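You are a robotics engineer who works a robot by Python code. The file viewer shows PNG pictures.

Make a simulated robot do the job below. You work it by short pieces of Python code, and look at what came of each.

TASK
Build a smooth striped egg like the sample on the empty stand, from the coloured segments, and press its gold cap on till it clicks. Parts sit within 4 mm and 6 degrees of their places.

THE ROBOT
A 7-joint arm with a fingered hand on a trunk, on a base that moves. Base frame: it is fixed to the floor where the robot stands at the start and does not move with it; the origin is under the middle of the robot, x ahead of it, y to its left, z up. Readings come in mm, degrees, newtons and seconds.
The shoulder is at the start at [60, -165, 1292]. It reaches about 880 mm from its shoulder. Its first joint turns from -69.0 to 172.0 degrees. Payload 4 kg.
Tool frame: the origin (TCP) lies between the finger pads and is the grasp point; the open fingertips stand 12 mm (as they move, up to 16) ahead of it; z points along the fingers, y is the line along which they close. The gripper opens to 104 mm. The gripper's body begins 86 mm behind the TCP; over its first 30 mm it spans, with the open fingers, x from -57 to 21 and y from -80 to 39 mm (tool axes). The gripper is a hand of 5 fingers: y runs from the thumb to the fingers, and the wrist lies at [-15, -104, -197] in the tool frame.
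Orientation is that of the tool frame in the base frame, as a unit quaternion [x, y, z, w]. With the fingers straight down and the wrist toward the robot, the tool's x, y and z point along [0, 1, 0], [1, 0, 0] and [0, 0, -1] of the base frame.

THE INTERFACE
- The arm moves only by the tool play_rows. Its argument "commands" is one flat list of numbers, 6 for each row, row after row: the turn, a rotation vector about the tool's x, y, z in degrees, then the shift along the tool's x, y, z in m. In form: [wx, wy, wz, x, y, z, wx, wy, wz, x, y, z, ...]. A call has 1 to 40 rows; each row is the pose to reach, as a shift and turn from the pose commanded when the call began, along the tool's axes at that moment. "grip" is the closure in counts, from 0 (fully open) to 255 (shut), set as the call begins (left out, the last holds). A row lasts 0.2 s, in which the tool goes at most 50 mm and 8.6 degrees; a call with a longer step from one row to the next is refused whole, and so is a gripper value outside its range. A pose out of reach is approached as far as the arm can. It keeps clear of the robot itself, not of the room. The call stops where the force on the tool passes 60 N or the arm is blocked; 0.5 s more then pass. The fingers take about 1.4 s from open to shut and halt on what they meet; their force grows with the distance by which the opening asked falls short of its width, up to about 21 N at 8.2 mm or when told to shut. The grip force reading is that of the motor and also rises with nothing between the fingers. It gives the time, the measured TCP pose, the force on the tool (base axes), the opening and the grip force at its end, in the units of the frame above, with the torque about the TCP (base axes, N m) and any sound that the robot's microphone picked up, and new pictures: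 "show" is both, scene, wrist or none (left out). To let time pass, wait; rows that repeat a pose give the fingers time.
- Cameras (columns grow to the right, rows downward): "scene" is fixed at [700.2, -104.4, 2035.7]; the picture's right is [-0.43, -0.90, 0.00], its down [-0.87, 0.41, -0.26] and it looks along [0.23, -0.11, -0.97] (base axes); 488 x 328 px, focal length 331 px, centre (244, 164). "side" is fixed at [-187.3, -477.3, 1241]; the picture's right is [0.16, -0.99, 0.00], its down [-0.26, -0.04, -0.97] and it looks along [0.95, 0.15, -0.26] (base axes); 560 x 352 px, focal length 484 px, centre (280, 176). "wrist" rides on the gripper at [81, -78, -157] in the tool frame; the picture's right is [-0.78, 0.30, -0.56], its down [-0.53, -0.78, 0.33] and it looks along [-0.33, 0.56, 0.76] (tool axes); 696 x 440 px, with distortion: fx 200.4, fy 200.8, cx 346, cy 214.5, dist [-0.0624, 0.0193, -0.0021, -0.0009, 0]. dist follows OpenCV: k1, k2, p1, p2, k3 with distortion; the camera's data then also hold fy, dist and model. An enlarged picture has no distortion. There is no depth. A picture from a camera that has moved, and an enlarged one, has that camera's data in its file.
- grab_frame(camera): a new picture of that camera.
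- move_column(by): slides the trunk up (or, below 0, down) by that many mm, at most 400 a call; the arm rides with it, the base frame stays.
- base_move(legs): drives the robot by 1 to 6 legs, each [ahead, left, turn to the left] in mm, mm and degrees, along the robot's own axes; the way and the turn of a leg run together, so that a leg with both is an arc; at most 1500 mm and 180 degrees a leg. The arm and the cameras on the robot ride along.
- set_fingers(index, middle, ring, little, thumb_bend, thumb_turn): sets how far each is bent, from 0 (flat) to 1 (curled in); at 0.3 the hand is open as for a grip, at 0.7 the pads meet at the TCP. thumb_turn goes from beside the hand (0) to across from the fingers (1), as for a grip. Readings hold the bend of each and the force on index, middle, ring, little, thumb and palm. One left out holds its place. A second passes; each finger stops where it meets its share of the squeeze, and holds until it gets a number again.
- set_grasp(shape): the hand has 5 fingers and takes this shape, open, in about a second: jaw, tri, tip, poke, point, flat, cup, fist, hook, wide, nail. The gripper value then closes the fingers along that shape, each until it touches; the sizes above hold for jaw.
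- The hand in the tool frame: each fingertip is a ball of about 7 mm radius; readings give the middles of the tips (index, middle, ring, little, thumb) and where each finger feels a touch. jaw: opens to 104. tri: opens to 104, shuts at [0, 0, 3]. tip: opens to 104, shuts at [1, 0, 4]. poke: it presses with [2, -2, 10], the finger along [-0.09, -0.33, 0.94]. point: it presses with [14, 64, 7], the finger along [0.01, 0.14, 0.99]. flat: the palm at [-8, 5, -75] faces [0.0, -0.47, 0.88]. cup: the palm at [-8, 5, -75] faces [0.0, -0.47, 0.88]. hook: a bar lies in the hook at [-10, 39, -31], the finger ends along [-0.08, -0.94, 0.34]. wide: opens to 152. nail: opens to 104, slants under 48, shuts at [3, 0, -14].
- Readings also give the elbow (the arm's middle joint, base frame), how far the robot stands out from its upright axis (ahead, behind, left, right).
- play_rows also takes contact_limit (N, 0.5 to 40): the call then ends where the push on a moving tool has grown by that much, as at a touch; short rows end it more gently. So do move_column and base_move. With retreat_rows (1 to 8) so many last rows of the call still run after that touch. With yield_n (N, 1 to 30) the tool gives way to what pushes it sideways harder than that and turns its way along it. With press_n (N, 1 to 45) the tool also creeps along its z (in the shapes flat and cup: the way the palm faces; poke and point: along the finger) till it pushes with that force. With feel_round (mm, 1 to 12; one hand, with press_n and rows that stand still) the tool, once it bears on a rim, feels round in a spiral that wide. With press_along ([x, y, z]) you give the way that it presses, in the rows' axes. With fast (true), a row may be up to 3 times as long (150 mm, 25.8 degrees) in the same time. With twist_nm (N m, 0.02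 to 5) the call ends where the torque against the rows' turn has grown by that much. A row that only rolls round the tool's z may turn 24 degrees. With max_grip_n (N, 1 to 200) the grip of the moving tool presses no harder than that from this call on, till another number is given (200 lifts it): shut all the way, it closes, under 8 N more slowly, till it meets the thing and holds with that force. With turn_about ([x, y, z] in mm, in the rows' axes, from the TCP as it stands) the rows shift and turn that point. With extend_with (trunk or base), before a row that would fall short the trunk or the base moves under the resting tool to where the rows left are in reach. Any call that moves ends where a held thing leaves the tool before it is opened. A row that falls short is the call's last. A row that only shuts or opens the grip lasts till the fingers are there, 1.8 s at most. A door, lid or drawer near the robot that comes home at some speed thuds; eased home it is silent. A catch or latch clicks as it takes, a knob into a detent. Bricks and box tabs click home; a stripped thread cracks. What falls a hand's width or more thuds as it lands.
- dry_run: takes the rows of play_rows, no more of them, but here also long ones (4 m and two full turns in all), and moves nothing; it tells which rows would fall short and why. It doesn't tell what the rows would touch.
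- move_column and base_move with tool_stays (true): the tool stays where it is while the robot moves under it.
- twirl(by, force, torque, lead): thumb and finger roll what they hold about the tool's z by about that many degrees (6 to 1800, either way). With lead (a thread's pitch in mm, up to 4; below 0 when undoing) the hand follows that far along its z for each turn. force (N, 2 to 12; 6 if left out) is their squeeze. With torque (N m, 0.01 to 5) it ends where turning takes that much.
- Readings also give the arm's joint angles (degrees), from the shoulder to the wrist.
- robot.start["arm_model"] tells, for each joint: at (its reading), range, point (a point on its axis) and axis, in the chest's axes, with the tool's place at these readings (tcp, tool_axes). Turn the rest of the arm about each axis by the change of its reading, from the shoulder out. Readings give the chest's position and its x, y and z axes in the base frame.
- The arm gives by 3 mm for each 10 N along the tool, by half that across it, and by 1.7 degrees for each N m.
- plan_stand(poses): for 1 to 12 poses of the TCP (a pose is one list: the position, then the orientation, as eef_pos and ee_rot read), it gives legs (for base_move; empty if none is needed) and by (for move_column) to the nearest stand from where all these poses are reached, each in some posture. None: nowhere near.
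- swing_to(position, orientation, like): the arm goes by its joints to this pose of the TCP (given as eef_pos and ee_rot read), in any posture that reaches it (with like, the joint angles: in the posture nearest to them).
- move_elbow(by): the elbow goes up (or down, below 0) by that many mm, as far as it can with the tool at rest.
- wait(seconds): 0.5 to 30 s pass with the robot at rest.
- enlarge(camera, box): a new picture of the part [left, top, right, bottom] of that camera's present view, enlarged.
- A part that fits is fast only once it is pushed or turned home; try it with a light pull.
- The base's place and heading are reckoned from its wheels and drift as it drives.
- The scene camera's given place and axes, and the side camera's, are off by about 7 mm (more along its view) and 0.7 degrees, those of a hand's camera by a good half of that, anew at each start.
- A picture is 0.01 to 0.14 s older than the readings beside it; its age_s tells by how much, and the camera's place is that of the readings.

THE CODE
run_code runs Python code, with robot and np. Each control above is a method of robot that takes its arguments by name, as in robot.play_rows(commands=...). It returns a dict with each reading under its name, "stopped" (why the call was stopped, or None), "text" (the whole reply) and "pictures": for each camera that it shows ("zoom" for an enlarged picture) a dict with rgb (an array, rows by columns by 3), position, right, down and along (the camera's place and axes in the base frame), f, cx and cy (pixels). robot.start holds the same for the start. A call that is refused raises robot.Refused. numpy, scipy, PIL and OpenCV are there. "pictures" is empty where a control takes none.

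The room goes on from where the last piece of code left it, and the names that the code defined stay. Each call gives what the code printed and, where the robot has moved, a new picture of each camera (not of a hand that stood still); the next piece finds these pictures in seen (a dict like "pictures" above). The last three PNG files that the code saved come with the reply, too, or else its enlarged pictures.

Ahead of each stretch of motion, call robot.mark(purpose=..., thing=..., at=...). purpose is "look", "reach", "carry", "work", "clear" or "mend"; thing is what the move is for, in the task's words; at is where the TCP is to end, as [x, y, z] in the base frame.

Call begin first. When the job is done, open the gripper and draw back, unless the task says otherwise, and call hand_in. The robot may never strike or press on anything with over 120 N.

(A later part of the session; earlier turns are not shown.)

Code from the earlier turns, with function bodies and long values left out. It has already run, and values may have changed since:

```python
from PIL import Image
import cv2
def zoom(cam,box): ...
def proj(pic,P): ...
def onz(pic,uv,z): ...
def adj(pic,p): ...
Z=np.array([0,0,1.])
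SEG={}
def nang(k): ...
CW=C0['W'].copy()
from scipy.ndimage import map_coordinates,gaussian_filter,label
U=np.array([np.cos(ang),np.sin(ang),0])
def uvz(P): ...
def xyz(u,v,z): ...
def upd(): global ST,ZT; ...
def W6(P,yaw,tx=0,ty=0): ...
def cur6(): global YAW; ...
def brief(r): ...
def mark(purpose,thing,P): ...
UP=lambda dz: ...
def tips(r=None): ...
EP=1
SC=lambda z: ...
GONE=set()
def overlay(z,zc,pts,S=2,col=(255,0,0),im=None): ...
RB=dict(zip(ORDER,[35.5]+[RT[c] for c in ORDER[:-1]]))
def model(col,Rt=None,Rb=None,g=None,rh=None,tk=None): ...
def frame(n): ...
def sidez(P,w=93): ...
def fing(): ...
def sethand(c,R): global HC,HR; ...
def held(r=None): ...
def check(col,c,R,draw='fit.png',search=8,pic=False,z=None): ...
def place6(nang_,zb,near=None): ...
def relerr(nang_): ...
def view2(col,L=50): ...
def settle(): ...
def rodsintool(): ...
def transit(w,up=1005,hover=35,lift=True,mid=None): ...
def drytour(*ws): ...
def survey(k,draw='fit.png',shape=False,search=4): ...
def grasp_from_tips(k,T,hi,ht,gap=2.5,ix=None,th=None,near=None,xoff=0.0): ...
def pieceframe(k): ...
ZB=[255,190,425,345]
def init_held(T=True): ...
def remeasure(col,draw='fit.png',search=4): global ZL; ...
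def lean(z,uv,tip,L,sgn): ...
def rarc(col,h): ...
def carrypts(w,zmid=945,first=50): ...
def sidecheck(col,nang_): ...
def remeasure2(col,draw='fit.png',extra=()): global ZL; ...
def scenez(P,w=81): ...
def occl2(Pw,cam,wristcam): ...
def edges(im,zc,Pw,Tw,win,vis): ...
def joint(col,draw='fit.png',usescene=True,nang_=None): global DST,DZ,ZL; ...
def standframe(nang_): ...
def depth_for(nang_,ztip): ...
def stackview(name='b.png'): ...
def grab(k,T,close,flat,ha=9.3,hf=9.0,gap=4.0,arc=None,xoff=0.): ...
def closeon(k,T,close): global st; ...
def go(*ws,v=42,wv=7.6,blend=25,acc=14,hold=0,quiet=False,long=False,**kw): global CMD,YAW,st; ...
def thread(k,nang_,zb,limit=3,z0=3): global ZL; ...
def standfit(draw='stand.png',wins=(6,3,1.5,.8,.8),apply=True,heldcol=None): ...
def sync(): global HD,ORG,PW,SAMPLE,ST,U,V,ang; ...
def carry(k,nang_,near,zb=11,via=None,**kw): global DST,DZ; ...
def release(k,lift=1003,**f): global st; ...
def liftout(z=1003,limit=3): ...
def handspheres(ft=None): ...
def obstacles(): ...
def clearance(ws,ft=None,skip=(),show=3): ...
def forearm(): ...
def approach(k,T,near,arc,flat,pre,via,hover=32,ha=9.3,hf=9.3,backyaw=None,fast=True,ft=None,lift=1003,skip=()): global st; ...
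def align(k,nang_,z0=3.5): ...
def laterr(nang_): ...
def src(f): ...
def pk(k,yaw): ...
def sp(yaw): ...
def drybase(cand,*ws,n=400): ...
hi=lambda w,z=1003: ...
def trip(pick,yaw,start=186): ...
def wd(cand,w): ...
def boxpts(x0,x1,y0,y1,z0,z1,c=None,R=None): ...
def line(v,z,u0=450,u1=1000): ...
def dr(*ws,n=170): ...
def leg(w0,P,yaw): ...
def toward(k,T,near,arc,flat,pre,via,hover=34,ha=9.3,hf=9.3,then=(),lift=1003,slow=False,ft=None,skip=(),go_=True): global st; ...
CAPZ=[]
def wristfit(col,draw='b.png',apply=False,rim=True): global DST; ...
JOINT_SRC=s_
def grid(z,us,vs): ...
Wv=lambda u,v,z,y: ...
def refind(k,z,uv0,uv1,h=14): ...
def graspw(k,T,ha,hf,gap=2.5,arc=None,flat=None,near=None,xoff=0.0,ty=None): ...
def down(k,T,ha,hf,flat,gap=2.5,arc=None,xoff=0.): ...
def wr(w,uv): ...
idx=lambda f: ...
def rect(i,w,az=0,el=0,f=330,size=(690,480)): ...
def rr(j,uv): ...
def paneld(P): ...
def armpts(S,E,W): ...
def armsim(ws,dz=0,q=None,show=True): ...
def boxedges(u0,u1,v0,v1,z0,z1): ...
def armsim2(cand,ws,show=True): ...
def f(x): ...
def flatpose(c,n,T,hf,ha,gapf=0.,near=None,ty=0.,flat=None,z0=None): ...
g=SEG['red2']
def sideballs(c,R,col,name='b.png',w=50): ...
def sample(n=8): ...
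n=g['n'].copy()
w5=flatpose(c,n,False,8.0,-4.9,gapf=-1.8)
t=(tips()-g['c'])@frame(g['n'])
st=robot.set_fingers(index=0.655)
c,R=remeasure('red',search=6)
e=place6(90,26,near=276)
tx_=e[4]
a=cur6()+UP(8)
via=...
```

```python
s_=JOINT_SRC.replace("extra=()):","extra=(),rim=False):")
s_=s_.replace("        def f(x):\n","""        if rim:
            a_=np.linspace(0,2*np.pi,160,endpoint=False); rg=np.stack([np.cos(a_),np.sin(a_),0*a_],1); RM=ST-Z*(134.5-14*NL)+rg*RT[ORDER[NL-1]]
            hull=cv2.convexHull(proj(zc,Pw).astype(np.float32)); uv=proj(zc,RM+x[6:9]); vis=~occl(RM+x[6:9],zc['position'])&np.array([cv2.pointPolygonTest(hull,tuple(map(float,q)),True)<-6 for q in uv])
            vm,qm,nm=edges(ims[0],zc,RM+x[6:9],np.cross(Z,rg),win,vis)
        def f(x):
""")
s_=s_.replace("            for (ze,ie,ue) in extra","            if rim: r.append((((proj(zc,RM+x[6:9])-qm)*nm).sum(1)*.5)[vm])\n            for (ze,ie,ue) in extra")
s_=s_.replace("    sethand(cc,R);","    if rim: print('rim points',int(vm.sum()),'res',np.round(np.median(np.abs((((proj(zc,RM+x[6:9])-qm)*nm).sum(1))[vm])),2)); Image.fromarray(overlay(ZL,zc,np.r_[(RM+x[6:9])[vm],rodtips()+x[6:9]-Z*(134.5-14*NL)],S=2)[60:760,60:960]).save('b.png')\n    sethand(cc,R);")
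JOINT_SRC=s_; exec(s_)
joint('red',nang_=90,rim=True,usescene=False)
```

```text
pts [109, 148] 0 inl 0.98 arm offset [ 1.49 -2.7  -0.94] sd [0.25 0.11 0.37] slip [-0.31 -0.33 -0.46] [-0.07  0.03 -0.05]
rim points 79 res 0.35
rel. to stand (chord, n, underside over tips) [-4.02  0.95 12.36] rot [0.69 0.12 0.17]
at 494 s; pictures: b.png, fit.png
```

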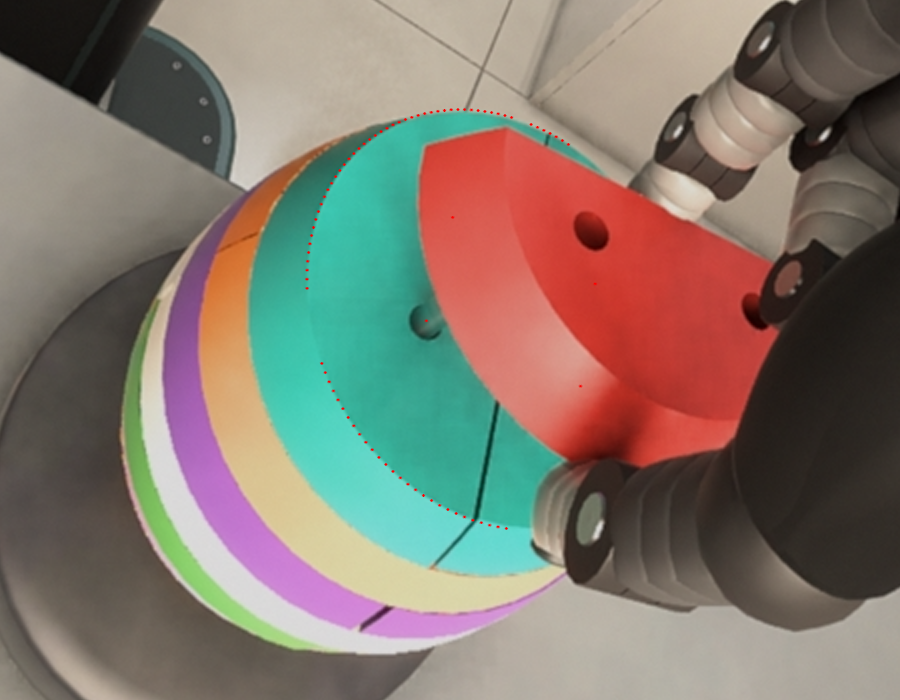

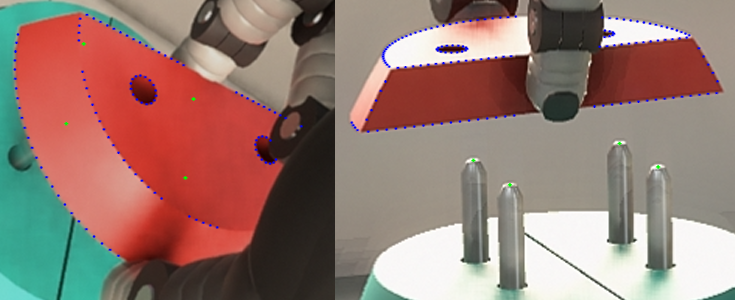

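```python
def align2(k,nang_,z0=3.5):
    go(place6(nang_,z0),v=6,wv=2.5,acc=5,hold=2,quiet=True); settle(); joint(k[:-1],nang_=nang_,draw=None,rim=True,usescene=False)
align2('red2',90); e=laterr(90); print(e)
if e<1.3: thread('red2',90,-13.5,limit=2.0,z0=2)
```

```text
pts [106, 148] 0 inl 0.98 arm offset [ 1.95 -1.9  -0.48] sd [0.26 0.11 0.34] slip [0.1  0.09 0.15] [-0.02 -0.06  0.02]
rim points 82 res 0.36
rel. to stand (chord, n, underside over tips) [ 0.16 -0.49  3.79] rot [ 0.04 -0.38  0.05]
0.5138719185107209
t 496.1 stopped None uvz [571.71  97.15 966.6 ] yaw/tilt [269.88 -13.31  -0.5 ] F [-0.7, 0.2, 0.0] T [-0.02, 0.0, -0.01] w 39.3 ff [6.2, 0.0, 0.1, 0.0, 6.0, 0.0] q [ 92.  20. -91.  90. 142. -92. -92.] elbow [ 875.  201. 1136.]
    ['touch: [[3.6, 11.3, 4.0], -, -, -, [-1.2, -33.0, 0.6]]', "joints allow a turn about the tool's z of: [170.0, -90.0]", 'stops so far: 1']
496.1 bend [0.62, 0.95, 0.95, 0.95, 0.47, 1.0] ix [5.0, 15.8, 4.8] th [-1.1, -37.5, 4.1] ff [6.2, 0.0, 0.1, 0.0, 6.0, 0.0] 6.5 [[3.6, 11.3, 4.0], None, None, None, [-1.2, -33.0, 0.6]]
rel. to stand (chord, n, underside over tips) [ -0.65  -0.4  -14.15] rot [-0.28  0.01  0.23]
rod tips in tool [[-15.0, 6.0, -7.0], [-12.0, 29.0, -2.0], [21.0, 2.0, -9.0], [24.0, 25.0, -3.0]]
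at 496 s; pictures: scene, wrist, side, b.png
```

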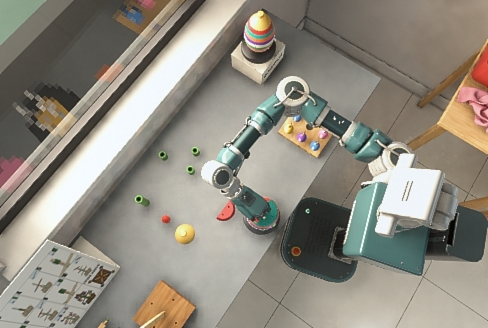

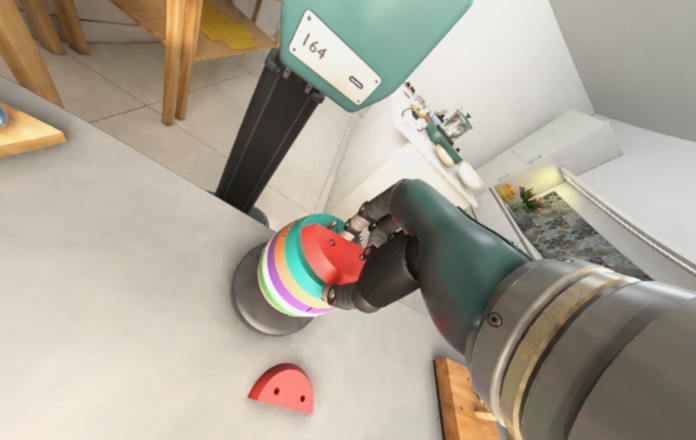

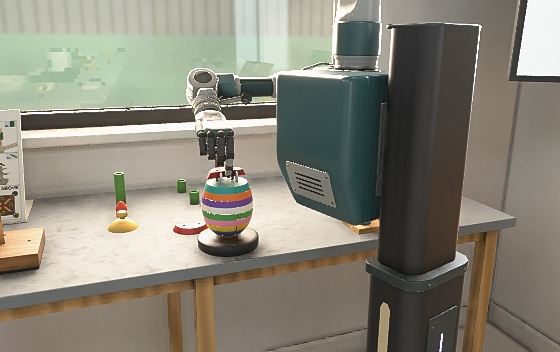

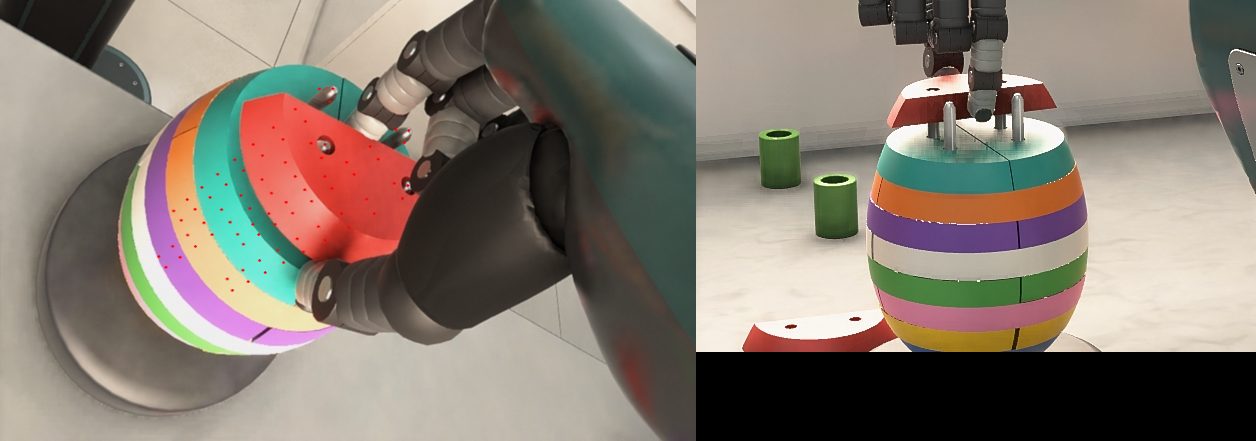

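```python
release('red2',index=0.56,thumb_bend=0.41)
Image.fromarray(zoom('wrist',ZB)['rgb']).save('a.png')
survey('red1',draw='fit.png'); print(uvz(SEG['red1']['c']),nang('red1'))
```

```text
497.1 bend [0.56, 0.95, 0.95, 0.95, 0.42, 1.0] ix [5.2, 24.3, 3.8] th [-1.8, -45.8, 2.8] ff [0.1, 0.0, 0.0, 0.0, 0.1, 0.0] 0.0 None
[] [-0.3, -0.4, 0.4]
red1 n 170 med 0.14 inl 0.99 moved by [-0.  -1.2 -0.6] 0.15 top h 13.4
[514.43 213.91 814.06] -90.87981603269046
at 497 s; pictures: scene, wrist, side, b.png, a.png, fit.png
```

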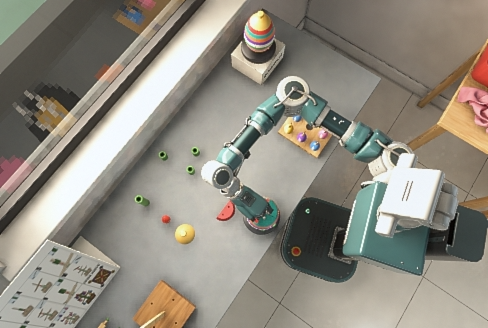

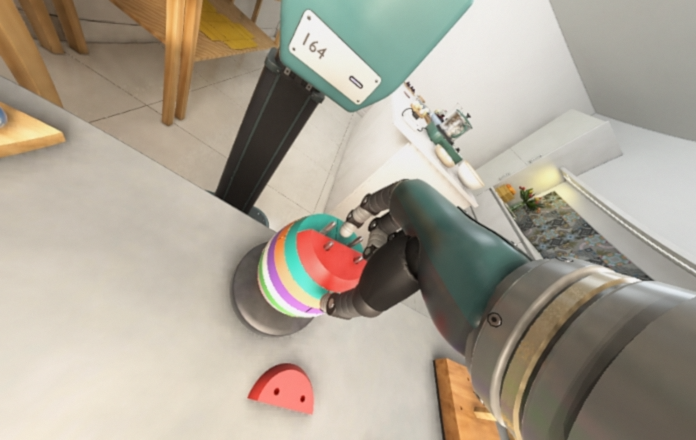

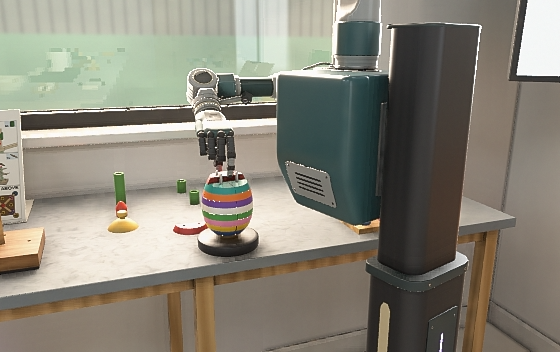

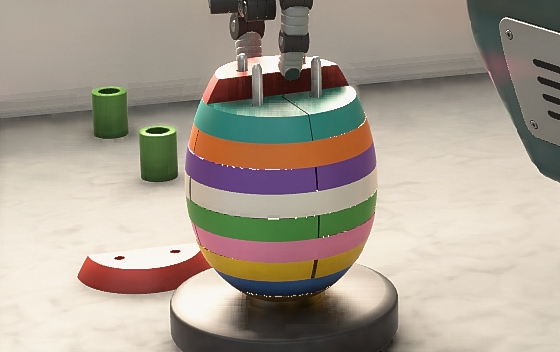

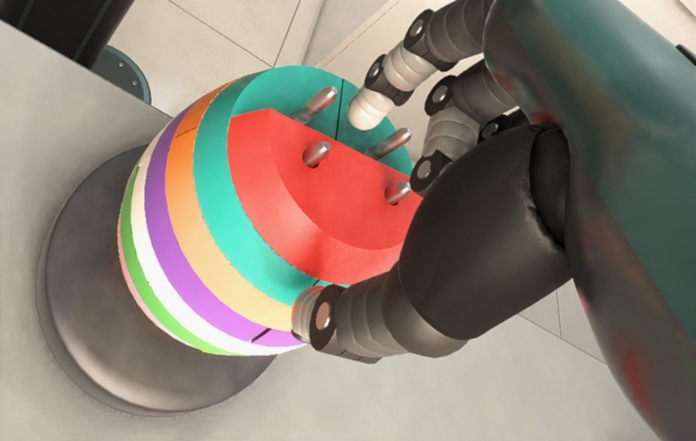

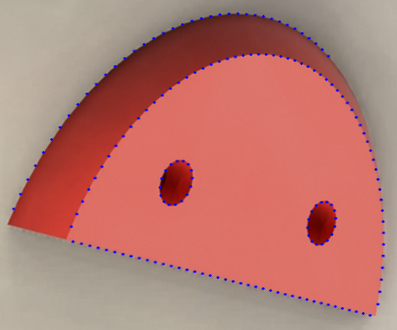

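```python
z=zoom('scene',[190,215,290,310]); zc=SC(z); im=gaussian_filter(z['rgb'].astype(np.float32),(0.7,0.7,0))
P=np.array([xyz(u,2,ZT) for u in np.arange(330,490,8.)]); v,q,nn=edges(im,zc,P,np.tile(U,(len(P),1)),6,np.ones(len(P),bool)); print('front V',np.array([uvz(onz(zc,a,ZT))[1] for a in q[v]]).round(1))
Image.fromarray(overlay(z,zc,P,S=2)).save('a.png')
settle(); g=SEG['red1']; ftR=np.array([[6,36.5,3.7],[-10,-12,-49],[-23,-15,-54],[-34,-14,-59],[2,-30,2.8]],float)
wr1,free=graspw('red1',True,8.3,7.8,arc=ftR[0],flat=(3,-16,2.7),near=269,gap=0.5); print(uvz(wr1[:3]),wr1[3:])
off=uvz(wr1[:3])-uvz(g['c']); sl=[W6(xyz(u+off[0],v_+off[1],wr1[2]),*wr1[3:]) for u,v_ in [(455,175),(405,110),(400,44)]]
we=sl[-1].copy(); we[4]+=12; we[2]-=4
a=hi(cur6(),998); vin=[Wv(530,185,1000,268),wr1+UP(110),wr1+UP(34)]
vout=[we+UP(50),W6(xyz(420,50,960),*we[3:]),W6(xyz(500,72,1008),*we[3:]),W6(xyz(572,78,1000),272,*we[4:])]
print(clearance([a,*vin,wr1,*sl,we,*vout],ft=ftR,show=5)); print(dr(a,*vin,wr1,*sl,we,*vout,vout[-1]+UP(-30))); q=armsim([a,*vin,wr1,*sl,we,*vout])
for w in (wr1,*sl,we): clearance([w,w+UP(.1)],ft=ftR,show=3)
```

```text
front V [-1.1 -1.1 -1.2 -1.1 -1.3 -1.  -1.1 -1.  -1.  -0.8 -1.  -1.  -0.8 -0.8 -0.7 -0.7 -0.6 -0.7 -0.6 -0.6]
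[510.36 202.72 811.01] [265.85  -1.64   0.  ]
clearance [('egg', 17), ('rods', 17), ('foot', 20), ('cap', 67), ('tb', 134)]
16.506016083027042
every row is in reach
min to panel 482, sample 257, lowest 950, err 0
[[ 558  128  999  860  203 1162  489  258 1071    0]
 [ 530  185 1000  825  196 1188  518  295 1071    0]
 [ 510  203  921  801  197 1140  533  297 1060    0]
 [ 510  203  845  795  194 1097  537  296  984    0]
 [ 481  183  811  767  183 1073  551  322  950    0]
 [ 426  131  811  724  164 1064  563  367  950    0]
 [ 398   66  811  707  153 1056  564  387  950    0]
 [ 396   33  807  697  152 1080  564  397  965    0]
 [ 404   39  891  709  163 1124  564  385 1049    0]
 [ 420   50  960  726  170 1158  562  374 1071    0]
 [ 473   65  992  777  188 1171  545  328 1071    0]
 [ 536   75 1004  835  199 1174  510  281 1071    0]]
clearance [('foot', 20), ('egg', 27), ('rods', 59)]
clearance [('foot', 49), ('egg', 57), ('cap', 67)]
clearance [('egg', 51), ('rods', 82), ('cap', 93)]
clearance [('egg', 17), ('rods', 46), ('foot', 92)]
clearance [('egg', 19), ('rods', 45), ('foot', 94)]
at 497 s; pictures: scene, wrist, side, a.png
```

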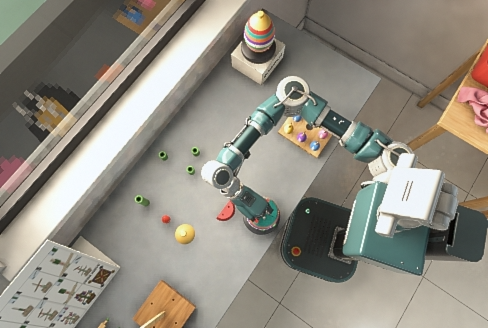

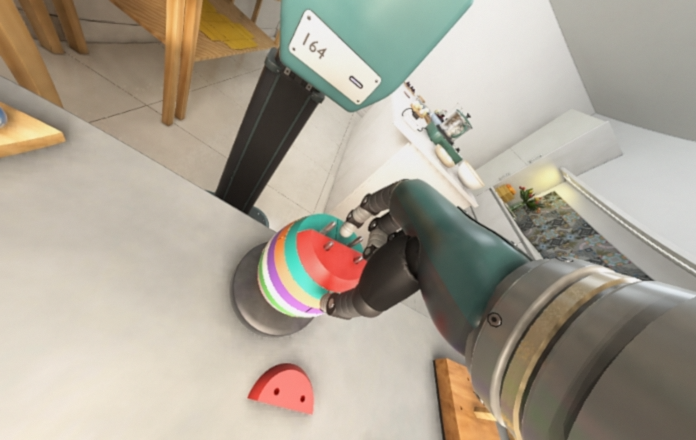

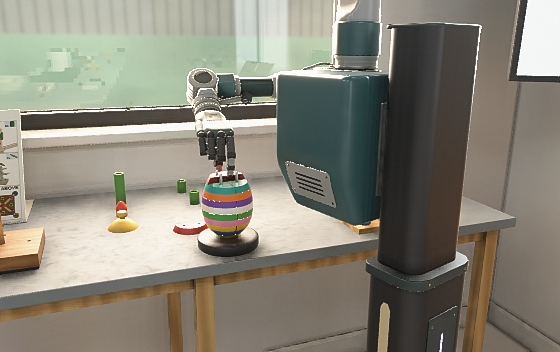

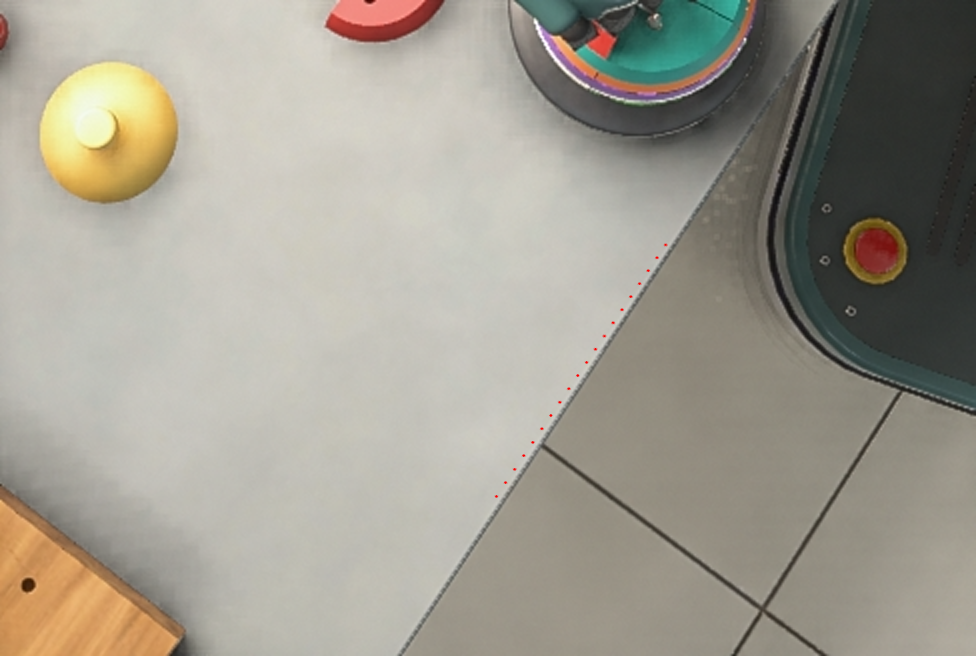

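```python
a=hi(cur6(),1000); go(a,v=14,acc=6,quiet=True); assert not st['stopped']
mark('reach','red segment',wr1); st=robot.set_fingers(index=0.47,thumb_bend=0.545)
go(*vin,blend=25,long=True); settle(); fing(); print(st['fingertips']); survey('red1',shape=True); pieceframe('red1')
```

```text
t 501.7 stopped None uvz [510.26 202.32 845.3 ] yaw/tilt [265.67  -1.69   0.12] F [0.7, 0.5, 0.2] T [-0.02, 0.0, 0.02] w 50.4 ff [0.0, 0.0, 0.0, 0.0, 0.0, 0.0] q [  86.    7.  -98.   61.  128.  -91. -107.] elbow [ 794.  192. 1093.]
    ["joints allow a turn about the tool's z of: [80.0, -80.0]", 'stops so far: 1']
501.7 bend [0.47, 0.95, 0.95, 0.95, 0.53, 1.0] ix [4.9, 37.8, 4.4] th [0.6, -27.1, 2.8] ff [0.0, 0.0, 0.0, 0.0, 0.0, 0.0] 0.1 None
[[4.9, 37.8, 4.4], [-10.2, -12.3, -48.7], [-23.5, -15.4, -53.9], [-33.9, -14.1, -58.9], [0.6, -27.1, 2.8]]
shape [ 0.02 -0.04] z 1.34
red1 n 162 med 0.14 inl 0.97 moved by [-0.7  0.5  1.5] 0.0 top h 14.9
tips in piece frame [[0.9, 48.0, 26.7], [13.1, -4.3, 78.4], [26.2, -8.3, 83.5], [36.7, -7.7, 88.5], [1.4, -17.1, 26.6]]
at 502 s; pictures: scene, wrist, side, fit.png
```

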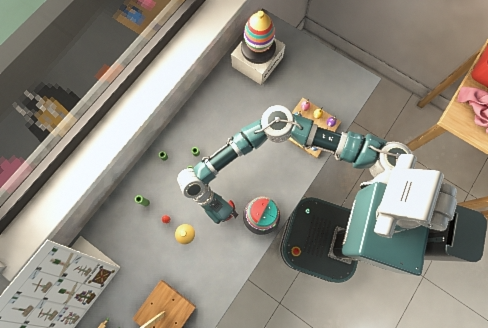

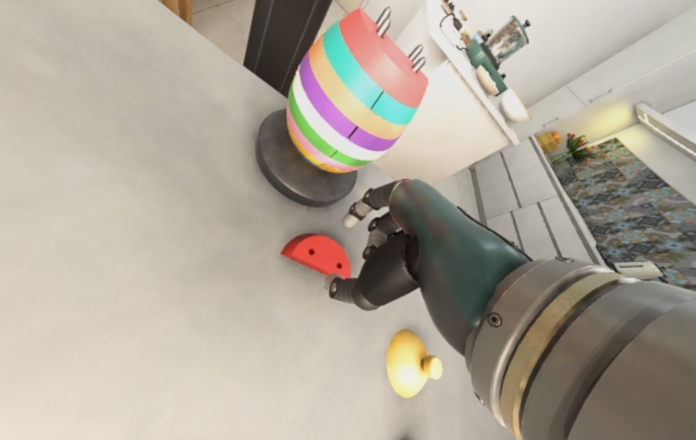

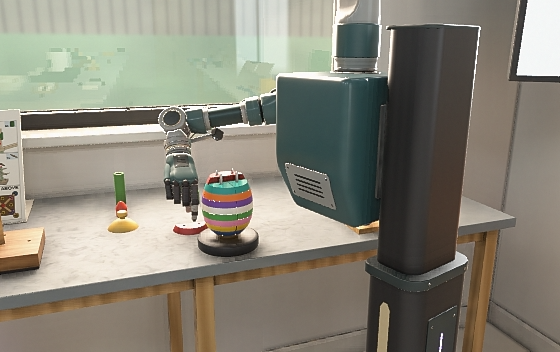

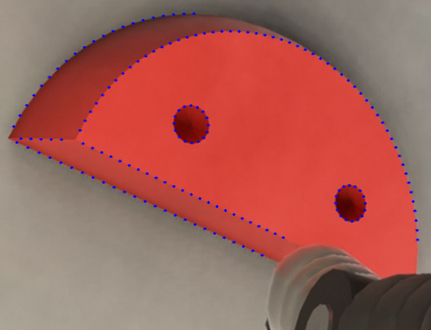

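```python
z=zoom('wrist',[360,320,470,405]); CAPZ.append((z,adj(z,CW),EP)); Image.fromarray(z['rgb']).save('a.png')
t=down('red1',True,8.3,7.8,(1.5,-16,2.7),gap=-1.5)
if 6.5<t[0,2]+14<9.8: closeon('red1',True,dict(thumb_bend=0.675)); brief(st)
```

```text
[511.01 205.66 812.69] [265.44  -2.34   0.  ] room at the flat face 12.2
err [ 2.2 -0.3  0.7  0.2  0.1  0.1] [0.9, -0.3, -0.3] [0.1, 0.0, 0.0, 0.0, 0.0, 0.0]
red1 n 153 med 0.13 inl 0.97 moved by [ 2.6 -0.4  0. ] -0.12 top h 14.9
tips in piece frame [[0.1, 46.4, -5.0], [12.2, -6.5, 46.0], [25.3, -10.6, 51.1], [35.8, -10.1, 56.1], [0.6, -18.6, -6.0]]
504.3 bend [0.46, 0.95, 0.95, 0.95, 0.65, 1.0] ix [5.4, 39.2, 3.6] th [-0.2, -8.5, 1.2] ff [4.0, 0.1, 0.0, 0.0, 4.0, 0.1] 3.9 [[5.0, 33.8, 4.4], None, None, None, [1.2, -3.2, 1.7]]
n 128 med 0.09 inl 0.95 arc up / roll [-4.5  0.4] top h 18.6 tips in piece frame [[-0.6, 40.8, -4.4], [0.8, -7.2, -7.7]]
slip [-0.63  2.76  3.34] [-4.49 -0.36 -1.64]
t 504.3 stopped None uvz [512.46 207.49 813.68] yaw/tilt [265.58  -2.28   0.09] F [-0.1, 0.2, 0.2] T [-0.03, -0.01, -0.02] w 33.5 ff [4.0, 0.1, 0.0, 0.0, 4.0, 0.1] q [  82.    6.  -98.   58.  126.  -90. -109.] elbow [ 792.  188. 1076.]
    ['mean force: [0.09, 0.16, -0.08]', 'touch: [[5.0, 33.8, 4.4], -, -, -, [1.2, -3.2, 1.7]]', 'stops so far: 1']
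at 504 s; pictures: scene, wrist, side, a.png, fit.png
```

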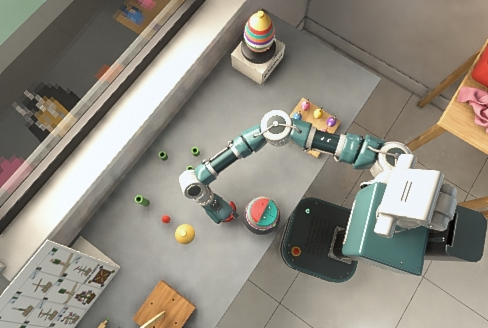

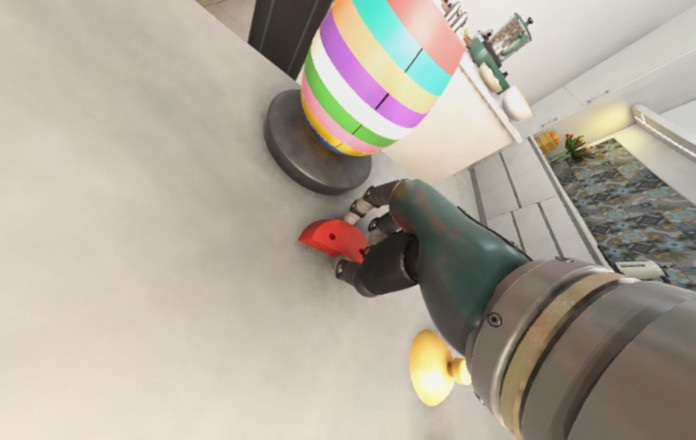

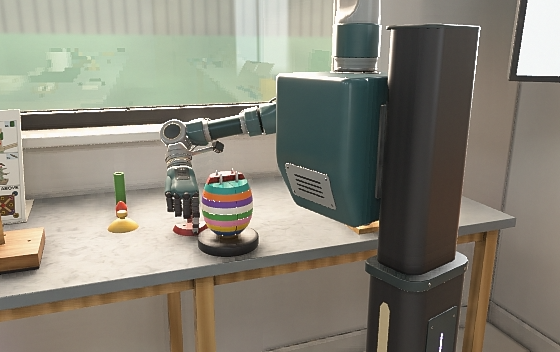

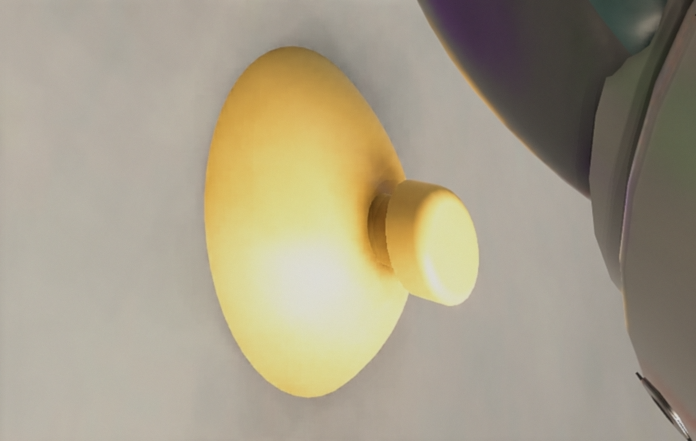

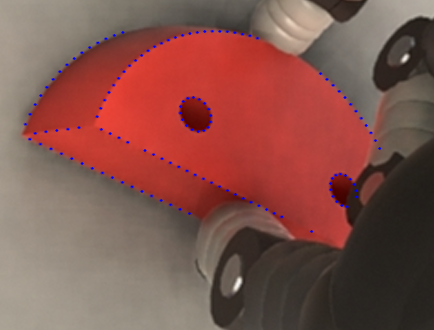

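```python
GONE.add('red1'); w0=cur6(); c,R=held(); off=uvz(w0[:3])-uvz(c)
sl=[W6(xyz(u+off[0],v_+off[1],w0[2]-0.3),*w0[3:]) for u,v_ in [(455,178),(400,112),(392,40)]]
print(clearance([w0,*sl],show=3)); t=dr(*sl); print(t); assert 'every row' in t
mark('carry','red segment',sl[-1]); go(*sl,v=22,blend=18,acc=6,hold=1,long=True); settle(); fing(); c,R=remeasure('red',search=6); print(uvz(c),'overhang',-2.3-(uvz(c)[1]-44.2))
```

```text
clearance [('egg', 24), ('foot', 25), ('rods', 54)]
24.225115319928037
every row is in reach
t 508.2 stopped None uvz [387.78  37.03 815.6 ] yaw/tilt [265.77  -2.36   0.13] F [-0.1, -0.2, 0.8] T [0.03, 0.02, -0.01] w 33.5 ff [3.9, 0.0, 0.0, 0.1, 3.7, 0.0] q [ 77. -11. -92.  64. 118. -81. -88.] elbow [ 703.  147. 1044.]
    ['touch: [[3.5, 33.8, 5.4], -, -, -, [0.0, -4.3, 3.8]]', "joints allow a turn about the tool's z of: [70.0, -30.0]", 'stops so far: 1']
508.2 bend [0.46, 0.95, 0.95, 0.95, 0.67, 1.0] ix [5.5, 37.9, 4.5] th [-0.9, -9.6, 1.7] ff [3.9, 0.0, 0.0, 0.1, 3.7, 0.0] 3.9 [[3.5, 33.8, 5.4], None, None, None, [0.0, -4.3, 3.8]]
n 131 med 0.12 inl 0.89 arc up / roll [-3.7  0.2] top h 17.1 tips in piece frame [[-1.7, 40.0, -4.6], [0.8, -7.9, -6.8]]
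slip [ 0.66 -0.47 -1.38] [ 0.79  0.16 -0.45]
[390.53  41.56 817.73] overhang 0.34406395031922177
at 508 s; pictures: scene, wrist, side, fit.png
```

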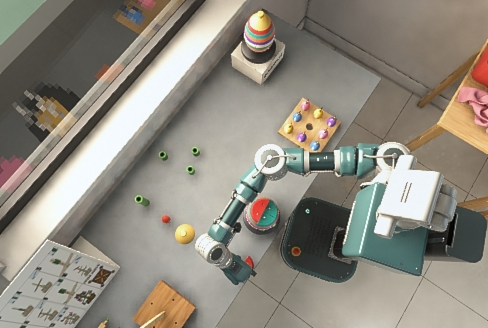

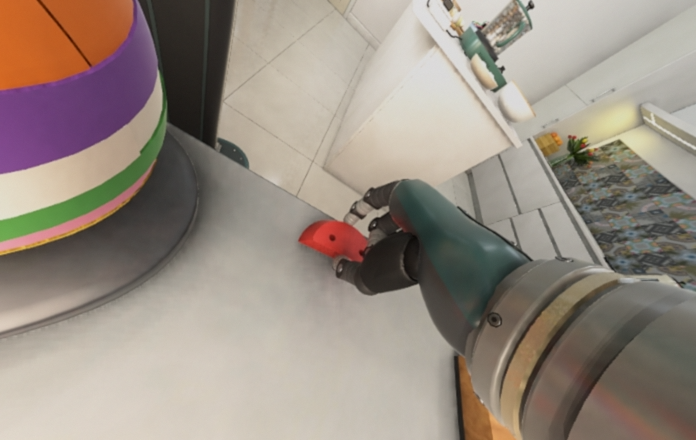

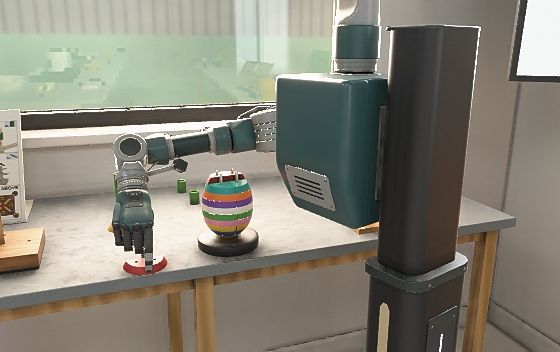

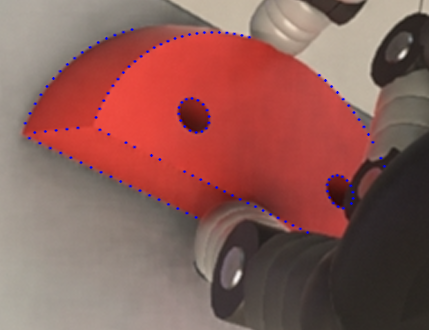

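```python
mark('reach','red segment',cur6()); st=robot.set_fingers(thumb_bend=0.52); fing(); settle()
n_=R[:,1].copy(); n_[2]=0; g=SEG['red1']; g['n']=n_/np.linalg.norm(n_); g['c']=np.r_[c[:2],ZT+14]-g['n']*2
survey('red1',search=6); survey('red1',search=3); pieceframe('red1'); print(uvz(g['c']),nang('red1'),'overhang',-2.3-(uvz(g['c'])[1]-44.2))
z=zoom('wrist',[230,160,370,260]); zc=adj(z,CW); P=np.array([xyz(u,-2.3,g['c'][2]-14) for u in np.arange(400,480,3.)]); Image.fromarray(overlay(z,zc,P,S=2)).save('a.png')
```

```text
509.1 bend [0.46, 0.95, 0.95, 0.95, 0.5, 1.0] ix [5.5, 37.9, 4.5] th [-3.9, -31.2, 1.8] ff [0.0, 0.1, 0.1, 0.0, 0.0, 0.0] 0.1 None
red1 n 138 med 0.15 inl 0.93 moved by [0.7 1.  0.1] 0.23 top h 14.1
red1 n 138 med 0.18 inl 0.91 moved by [0.1 0.  0. ] -0.01 top h 14.2
tips in piece frame [[-2.2, 42.7, -4.7], [9.2, -10.7, 46.4], [22.2, -15.1, 51.5], [32.7, -14.9, 56.5], [1.3, -27.0, -4.7]]
[390.03  44.74 814.79] -89.60492381898531 overhang -2.8367804645078563
at 509 s; pictures: scene, wrist, side, fit.png, a.png
```

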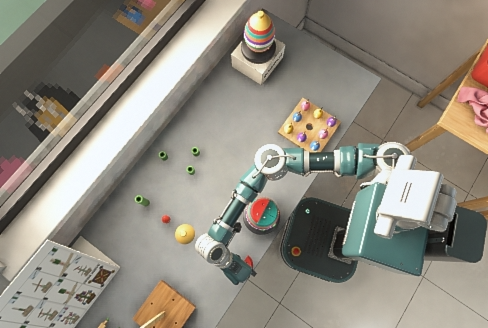

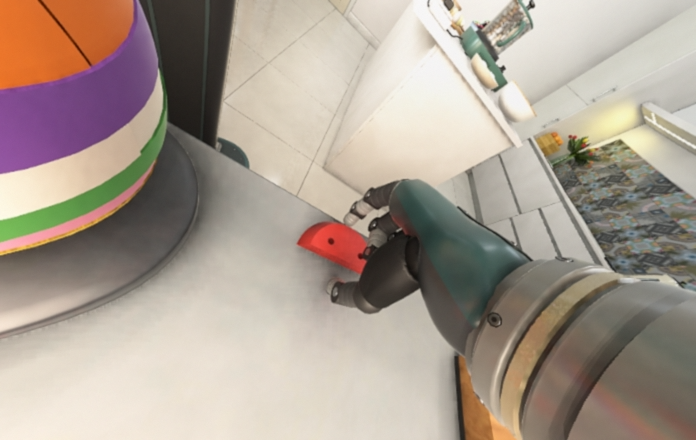

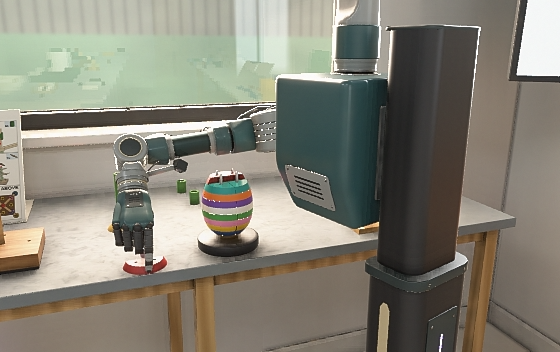

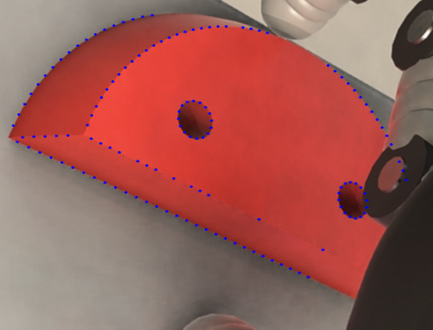

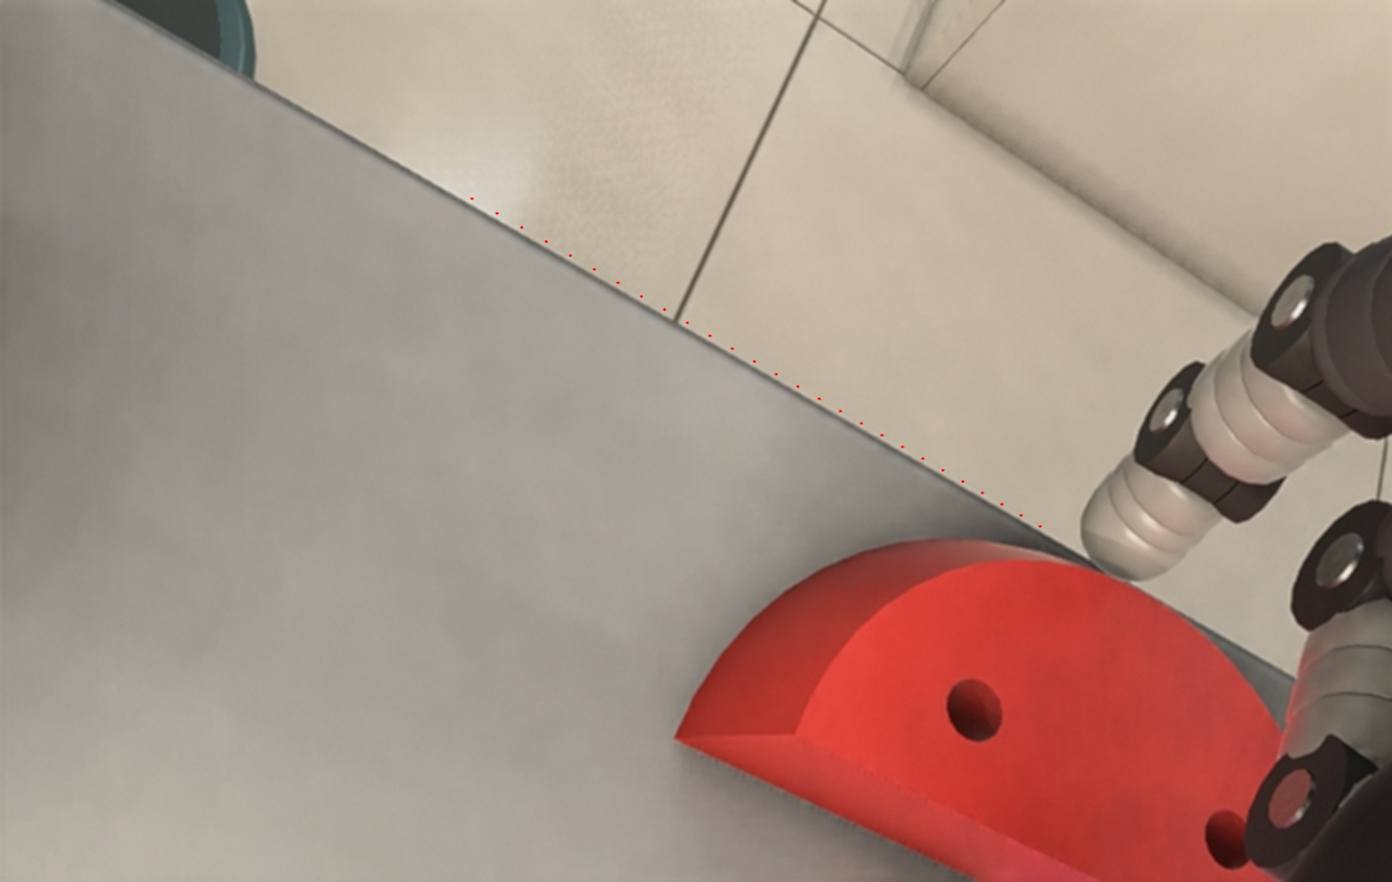

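```python
fl=(-0.5,-22,2.5)
wa,_=graspw('red1',True,7.0,8.5,gap=53-rarc('red',7.0),flat=fl); wb,free=graspw('red1',True,-4.0,8.3,gap=53.3-rarc('red',-4.0),flat=fl); print(uvz(wa[:3]),wa[3:],uvz(wb[:3]),wb[3:])
print(clearance([cur6(),wa,wb],show=3)); t=dr(wa,wb,wb+UP(40)); print(t); assert 'every row' in t
mark('reach','red segment',wb); go(wa,wb,v=7,wv=3,blend=2,acc=5,hold=2); settle(); fing(); survey('red1',search=4); pieceframe('red1'); print(uvz(g['c']))
def sideballs(c,R,col,name='b.png',w=60):
    v=sidez(c+R[:,1]*25-Z*5,w=w); zc=v[1]; Pw=c+model(col)[0]@R.T; im=overlay(v[0],zc,Pw,S=2,col=(0,0,255))
    for P in tips()[[0,4]]:
        q=proj(zc,P)*2-.5; cv2.circle(im,tuple(int(a*16) for a in q),int(16*2*7*zc['f']/((P-zc['position'])@zc['along'])),(0,255,0),1,cv2.LINE_AA,4)
    a_=np.linspace(-1.5,1.5,40); im=overlay(v[0],zc,c+np.c_[np.sin(a_)*RB[col],np.cos(a_)*RB[col],np.full(40,-14)]@R.T,S=2,col=(0,0,255),im=im)
    Image.fromarray(im).save(name)
sideballs(g['c'],frame(g['n']),'red')
```

```text
[388.44  30.02 811.97] [264.68  -0.48   0.  ] [388.4   28.35 807.76] [264.55   9.93   0.  ]
clearance [('egg', 21), ('rods', 50), ('foot', 99)]
20.637814776975183
every row is in reach
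t 510.9 stopped None uvz [387.2   25.96 809.3 ] yaw/tilt [264.69   9.81  -0.44] F [1.2, -0.2, -0.4] T [0.01, 0.01, 0.01] w 55.1 ff [0.0, 0.1, 0.0, 0.0, 0.0, 0.0] q [ 77. -12. -92.  73. 104. -79. -76.] elbow [ 698.  145. 1045.]
    ['mean force: [-0.08, -0.02, -0.21]', "joints allow a turn about the tool's z of: [170.0, -30.0]", 'stops so far: 1']
510.9 bend [0.46, 0.95, 0.95, 0.95, 0.51, 1.0] ix [5.5, 37.9, 4.5] th [-3.6, -31.0, 2.9] ff [0.0, 0.1, 0.0, 0.0, 0.0, 0.0] 0.1 None
red1 n 120 med 0.15 inl 0.93 moved by [-0.6  0.1 -1.1] 0.26 top h 13.0
tips in piece frame [[-0.2, 52.1, -17.7], [10.9, 10.4, 43.4], [23.9, 6.8, 49.2], [34.4, 7.9, 53.9], [1.7, -16.1, -4.2]]
[389.63  44.31 813.64]
at 511 s; pictures: scene, wrist, side, fit.png, b.png
```

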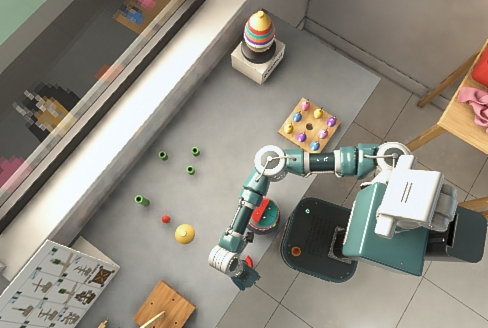

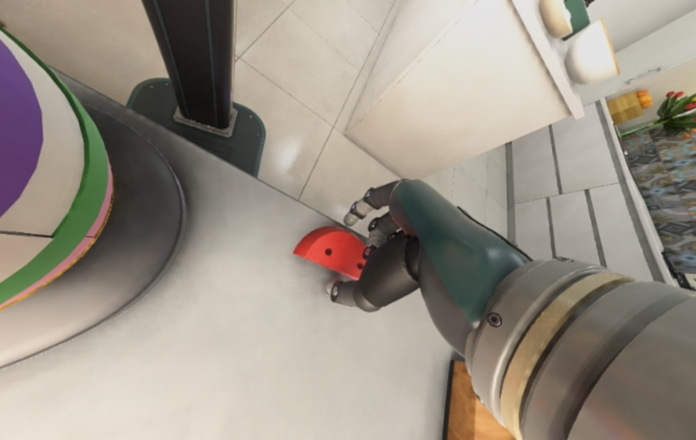

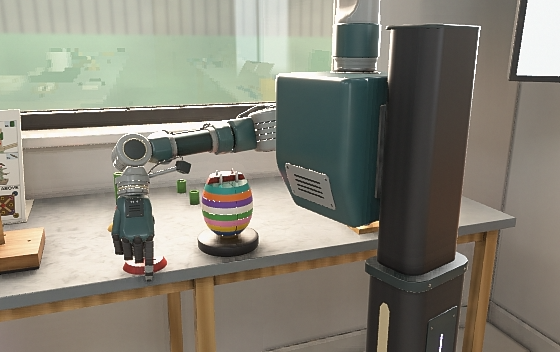

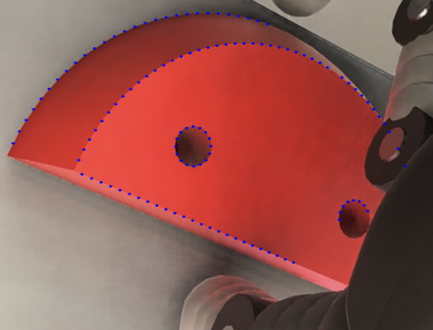

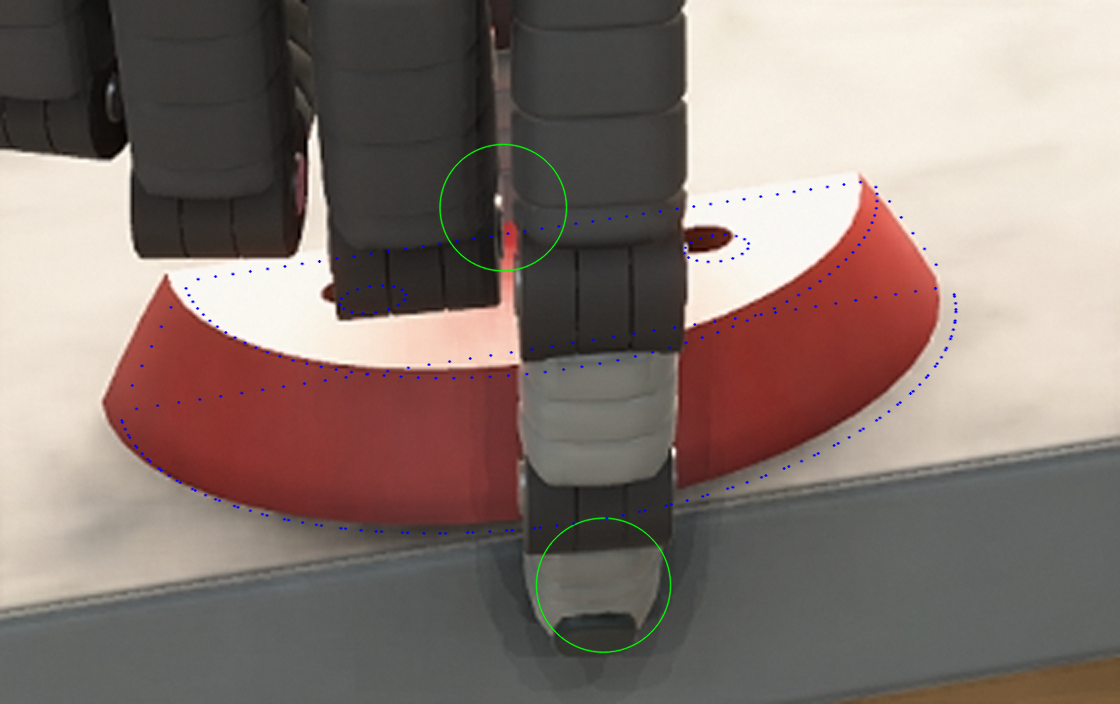

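```python
st=robot.set_fingers(thumb_bend=0.662); fing(); settle(); sethand(g['c']+g['n']*7+Z*1.5,frame(g['n'])); c,R=remeasure('red',search=6); brief(st); sideballs(c,R,'red')
```

```text
512.2 bend [0.41, 0.95, 0.95, 0.95, 0.67, 1.0] ix [5.7, 45.1, 3.5] th [-0.2, -11.0, 2.2] ff [3.3, 0.0, 0.1, 0.0, 4.4, 0.0] 4.4 [[4.9, 39.8, 3.3], None, None, None, [0.3, -5.8, 3.2]]
n 145 med 0.11 inl 0.93 arc up / roll [-1.7 -0.1] top h 13.9 tips in piece frame [[-0.5, 46.5, -17.1], [1.4, -9.1, -7.9]]
slip [-0.85  6.59 -0.57] [-1.75  0.14 -1.87]
t 512.2 stopped None uvz [388.63  28.94 807.25] yaw/tilt [264.62   9.87  -0.26] F [0.1, 0.1, 1.1] T [0.02, 0.02, 0.0] w 40.3 ff [3.3, 0.0, 0.1, 0.0, 4.4, 0.0] q [ 77. -12. -92.  73. 104. -79. -76.] elbow [ 698.  145. 1045.]
    ['mean force: [0.46, 0.3, 0.76]', 'touch: [[4.9, 39.8, 3.3], -, -, -, [0.3, -5.8, 3.2]]', 'stops so far: 1']
at 512 s; pictures: scene, wrist, side, fit.png, b.png
```

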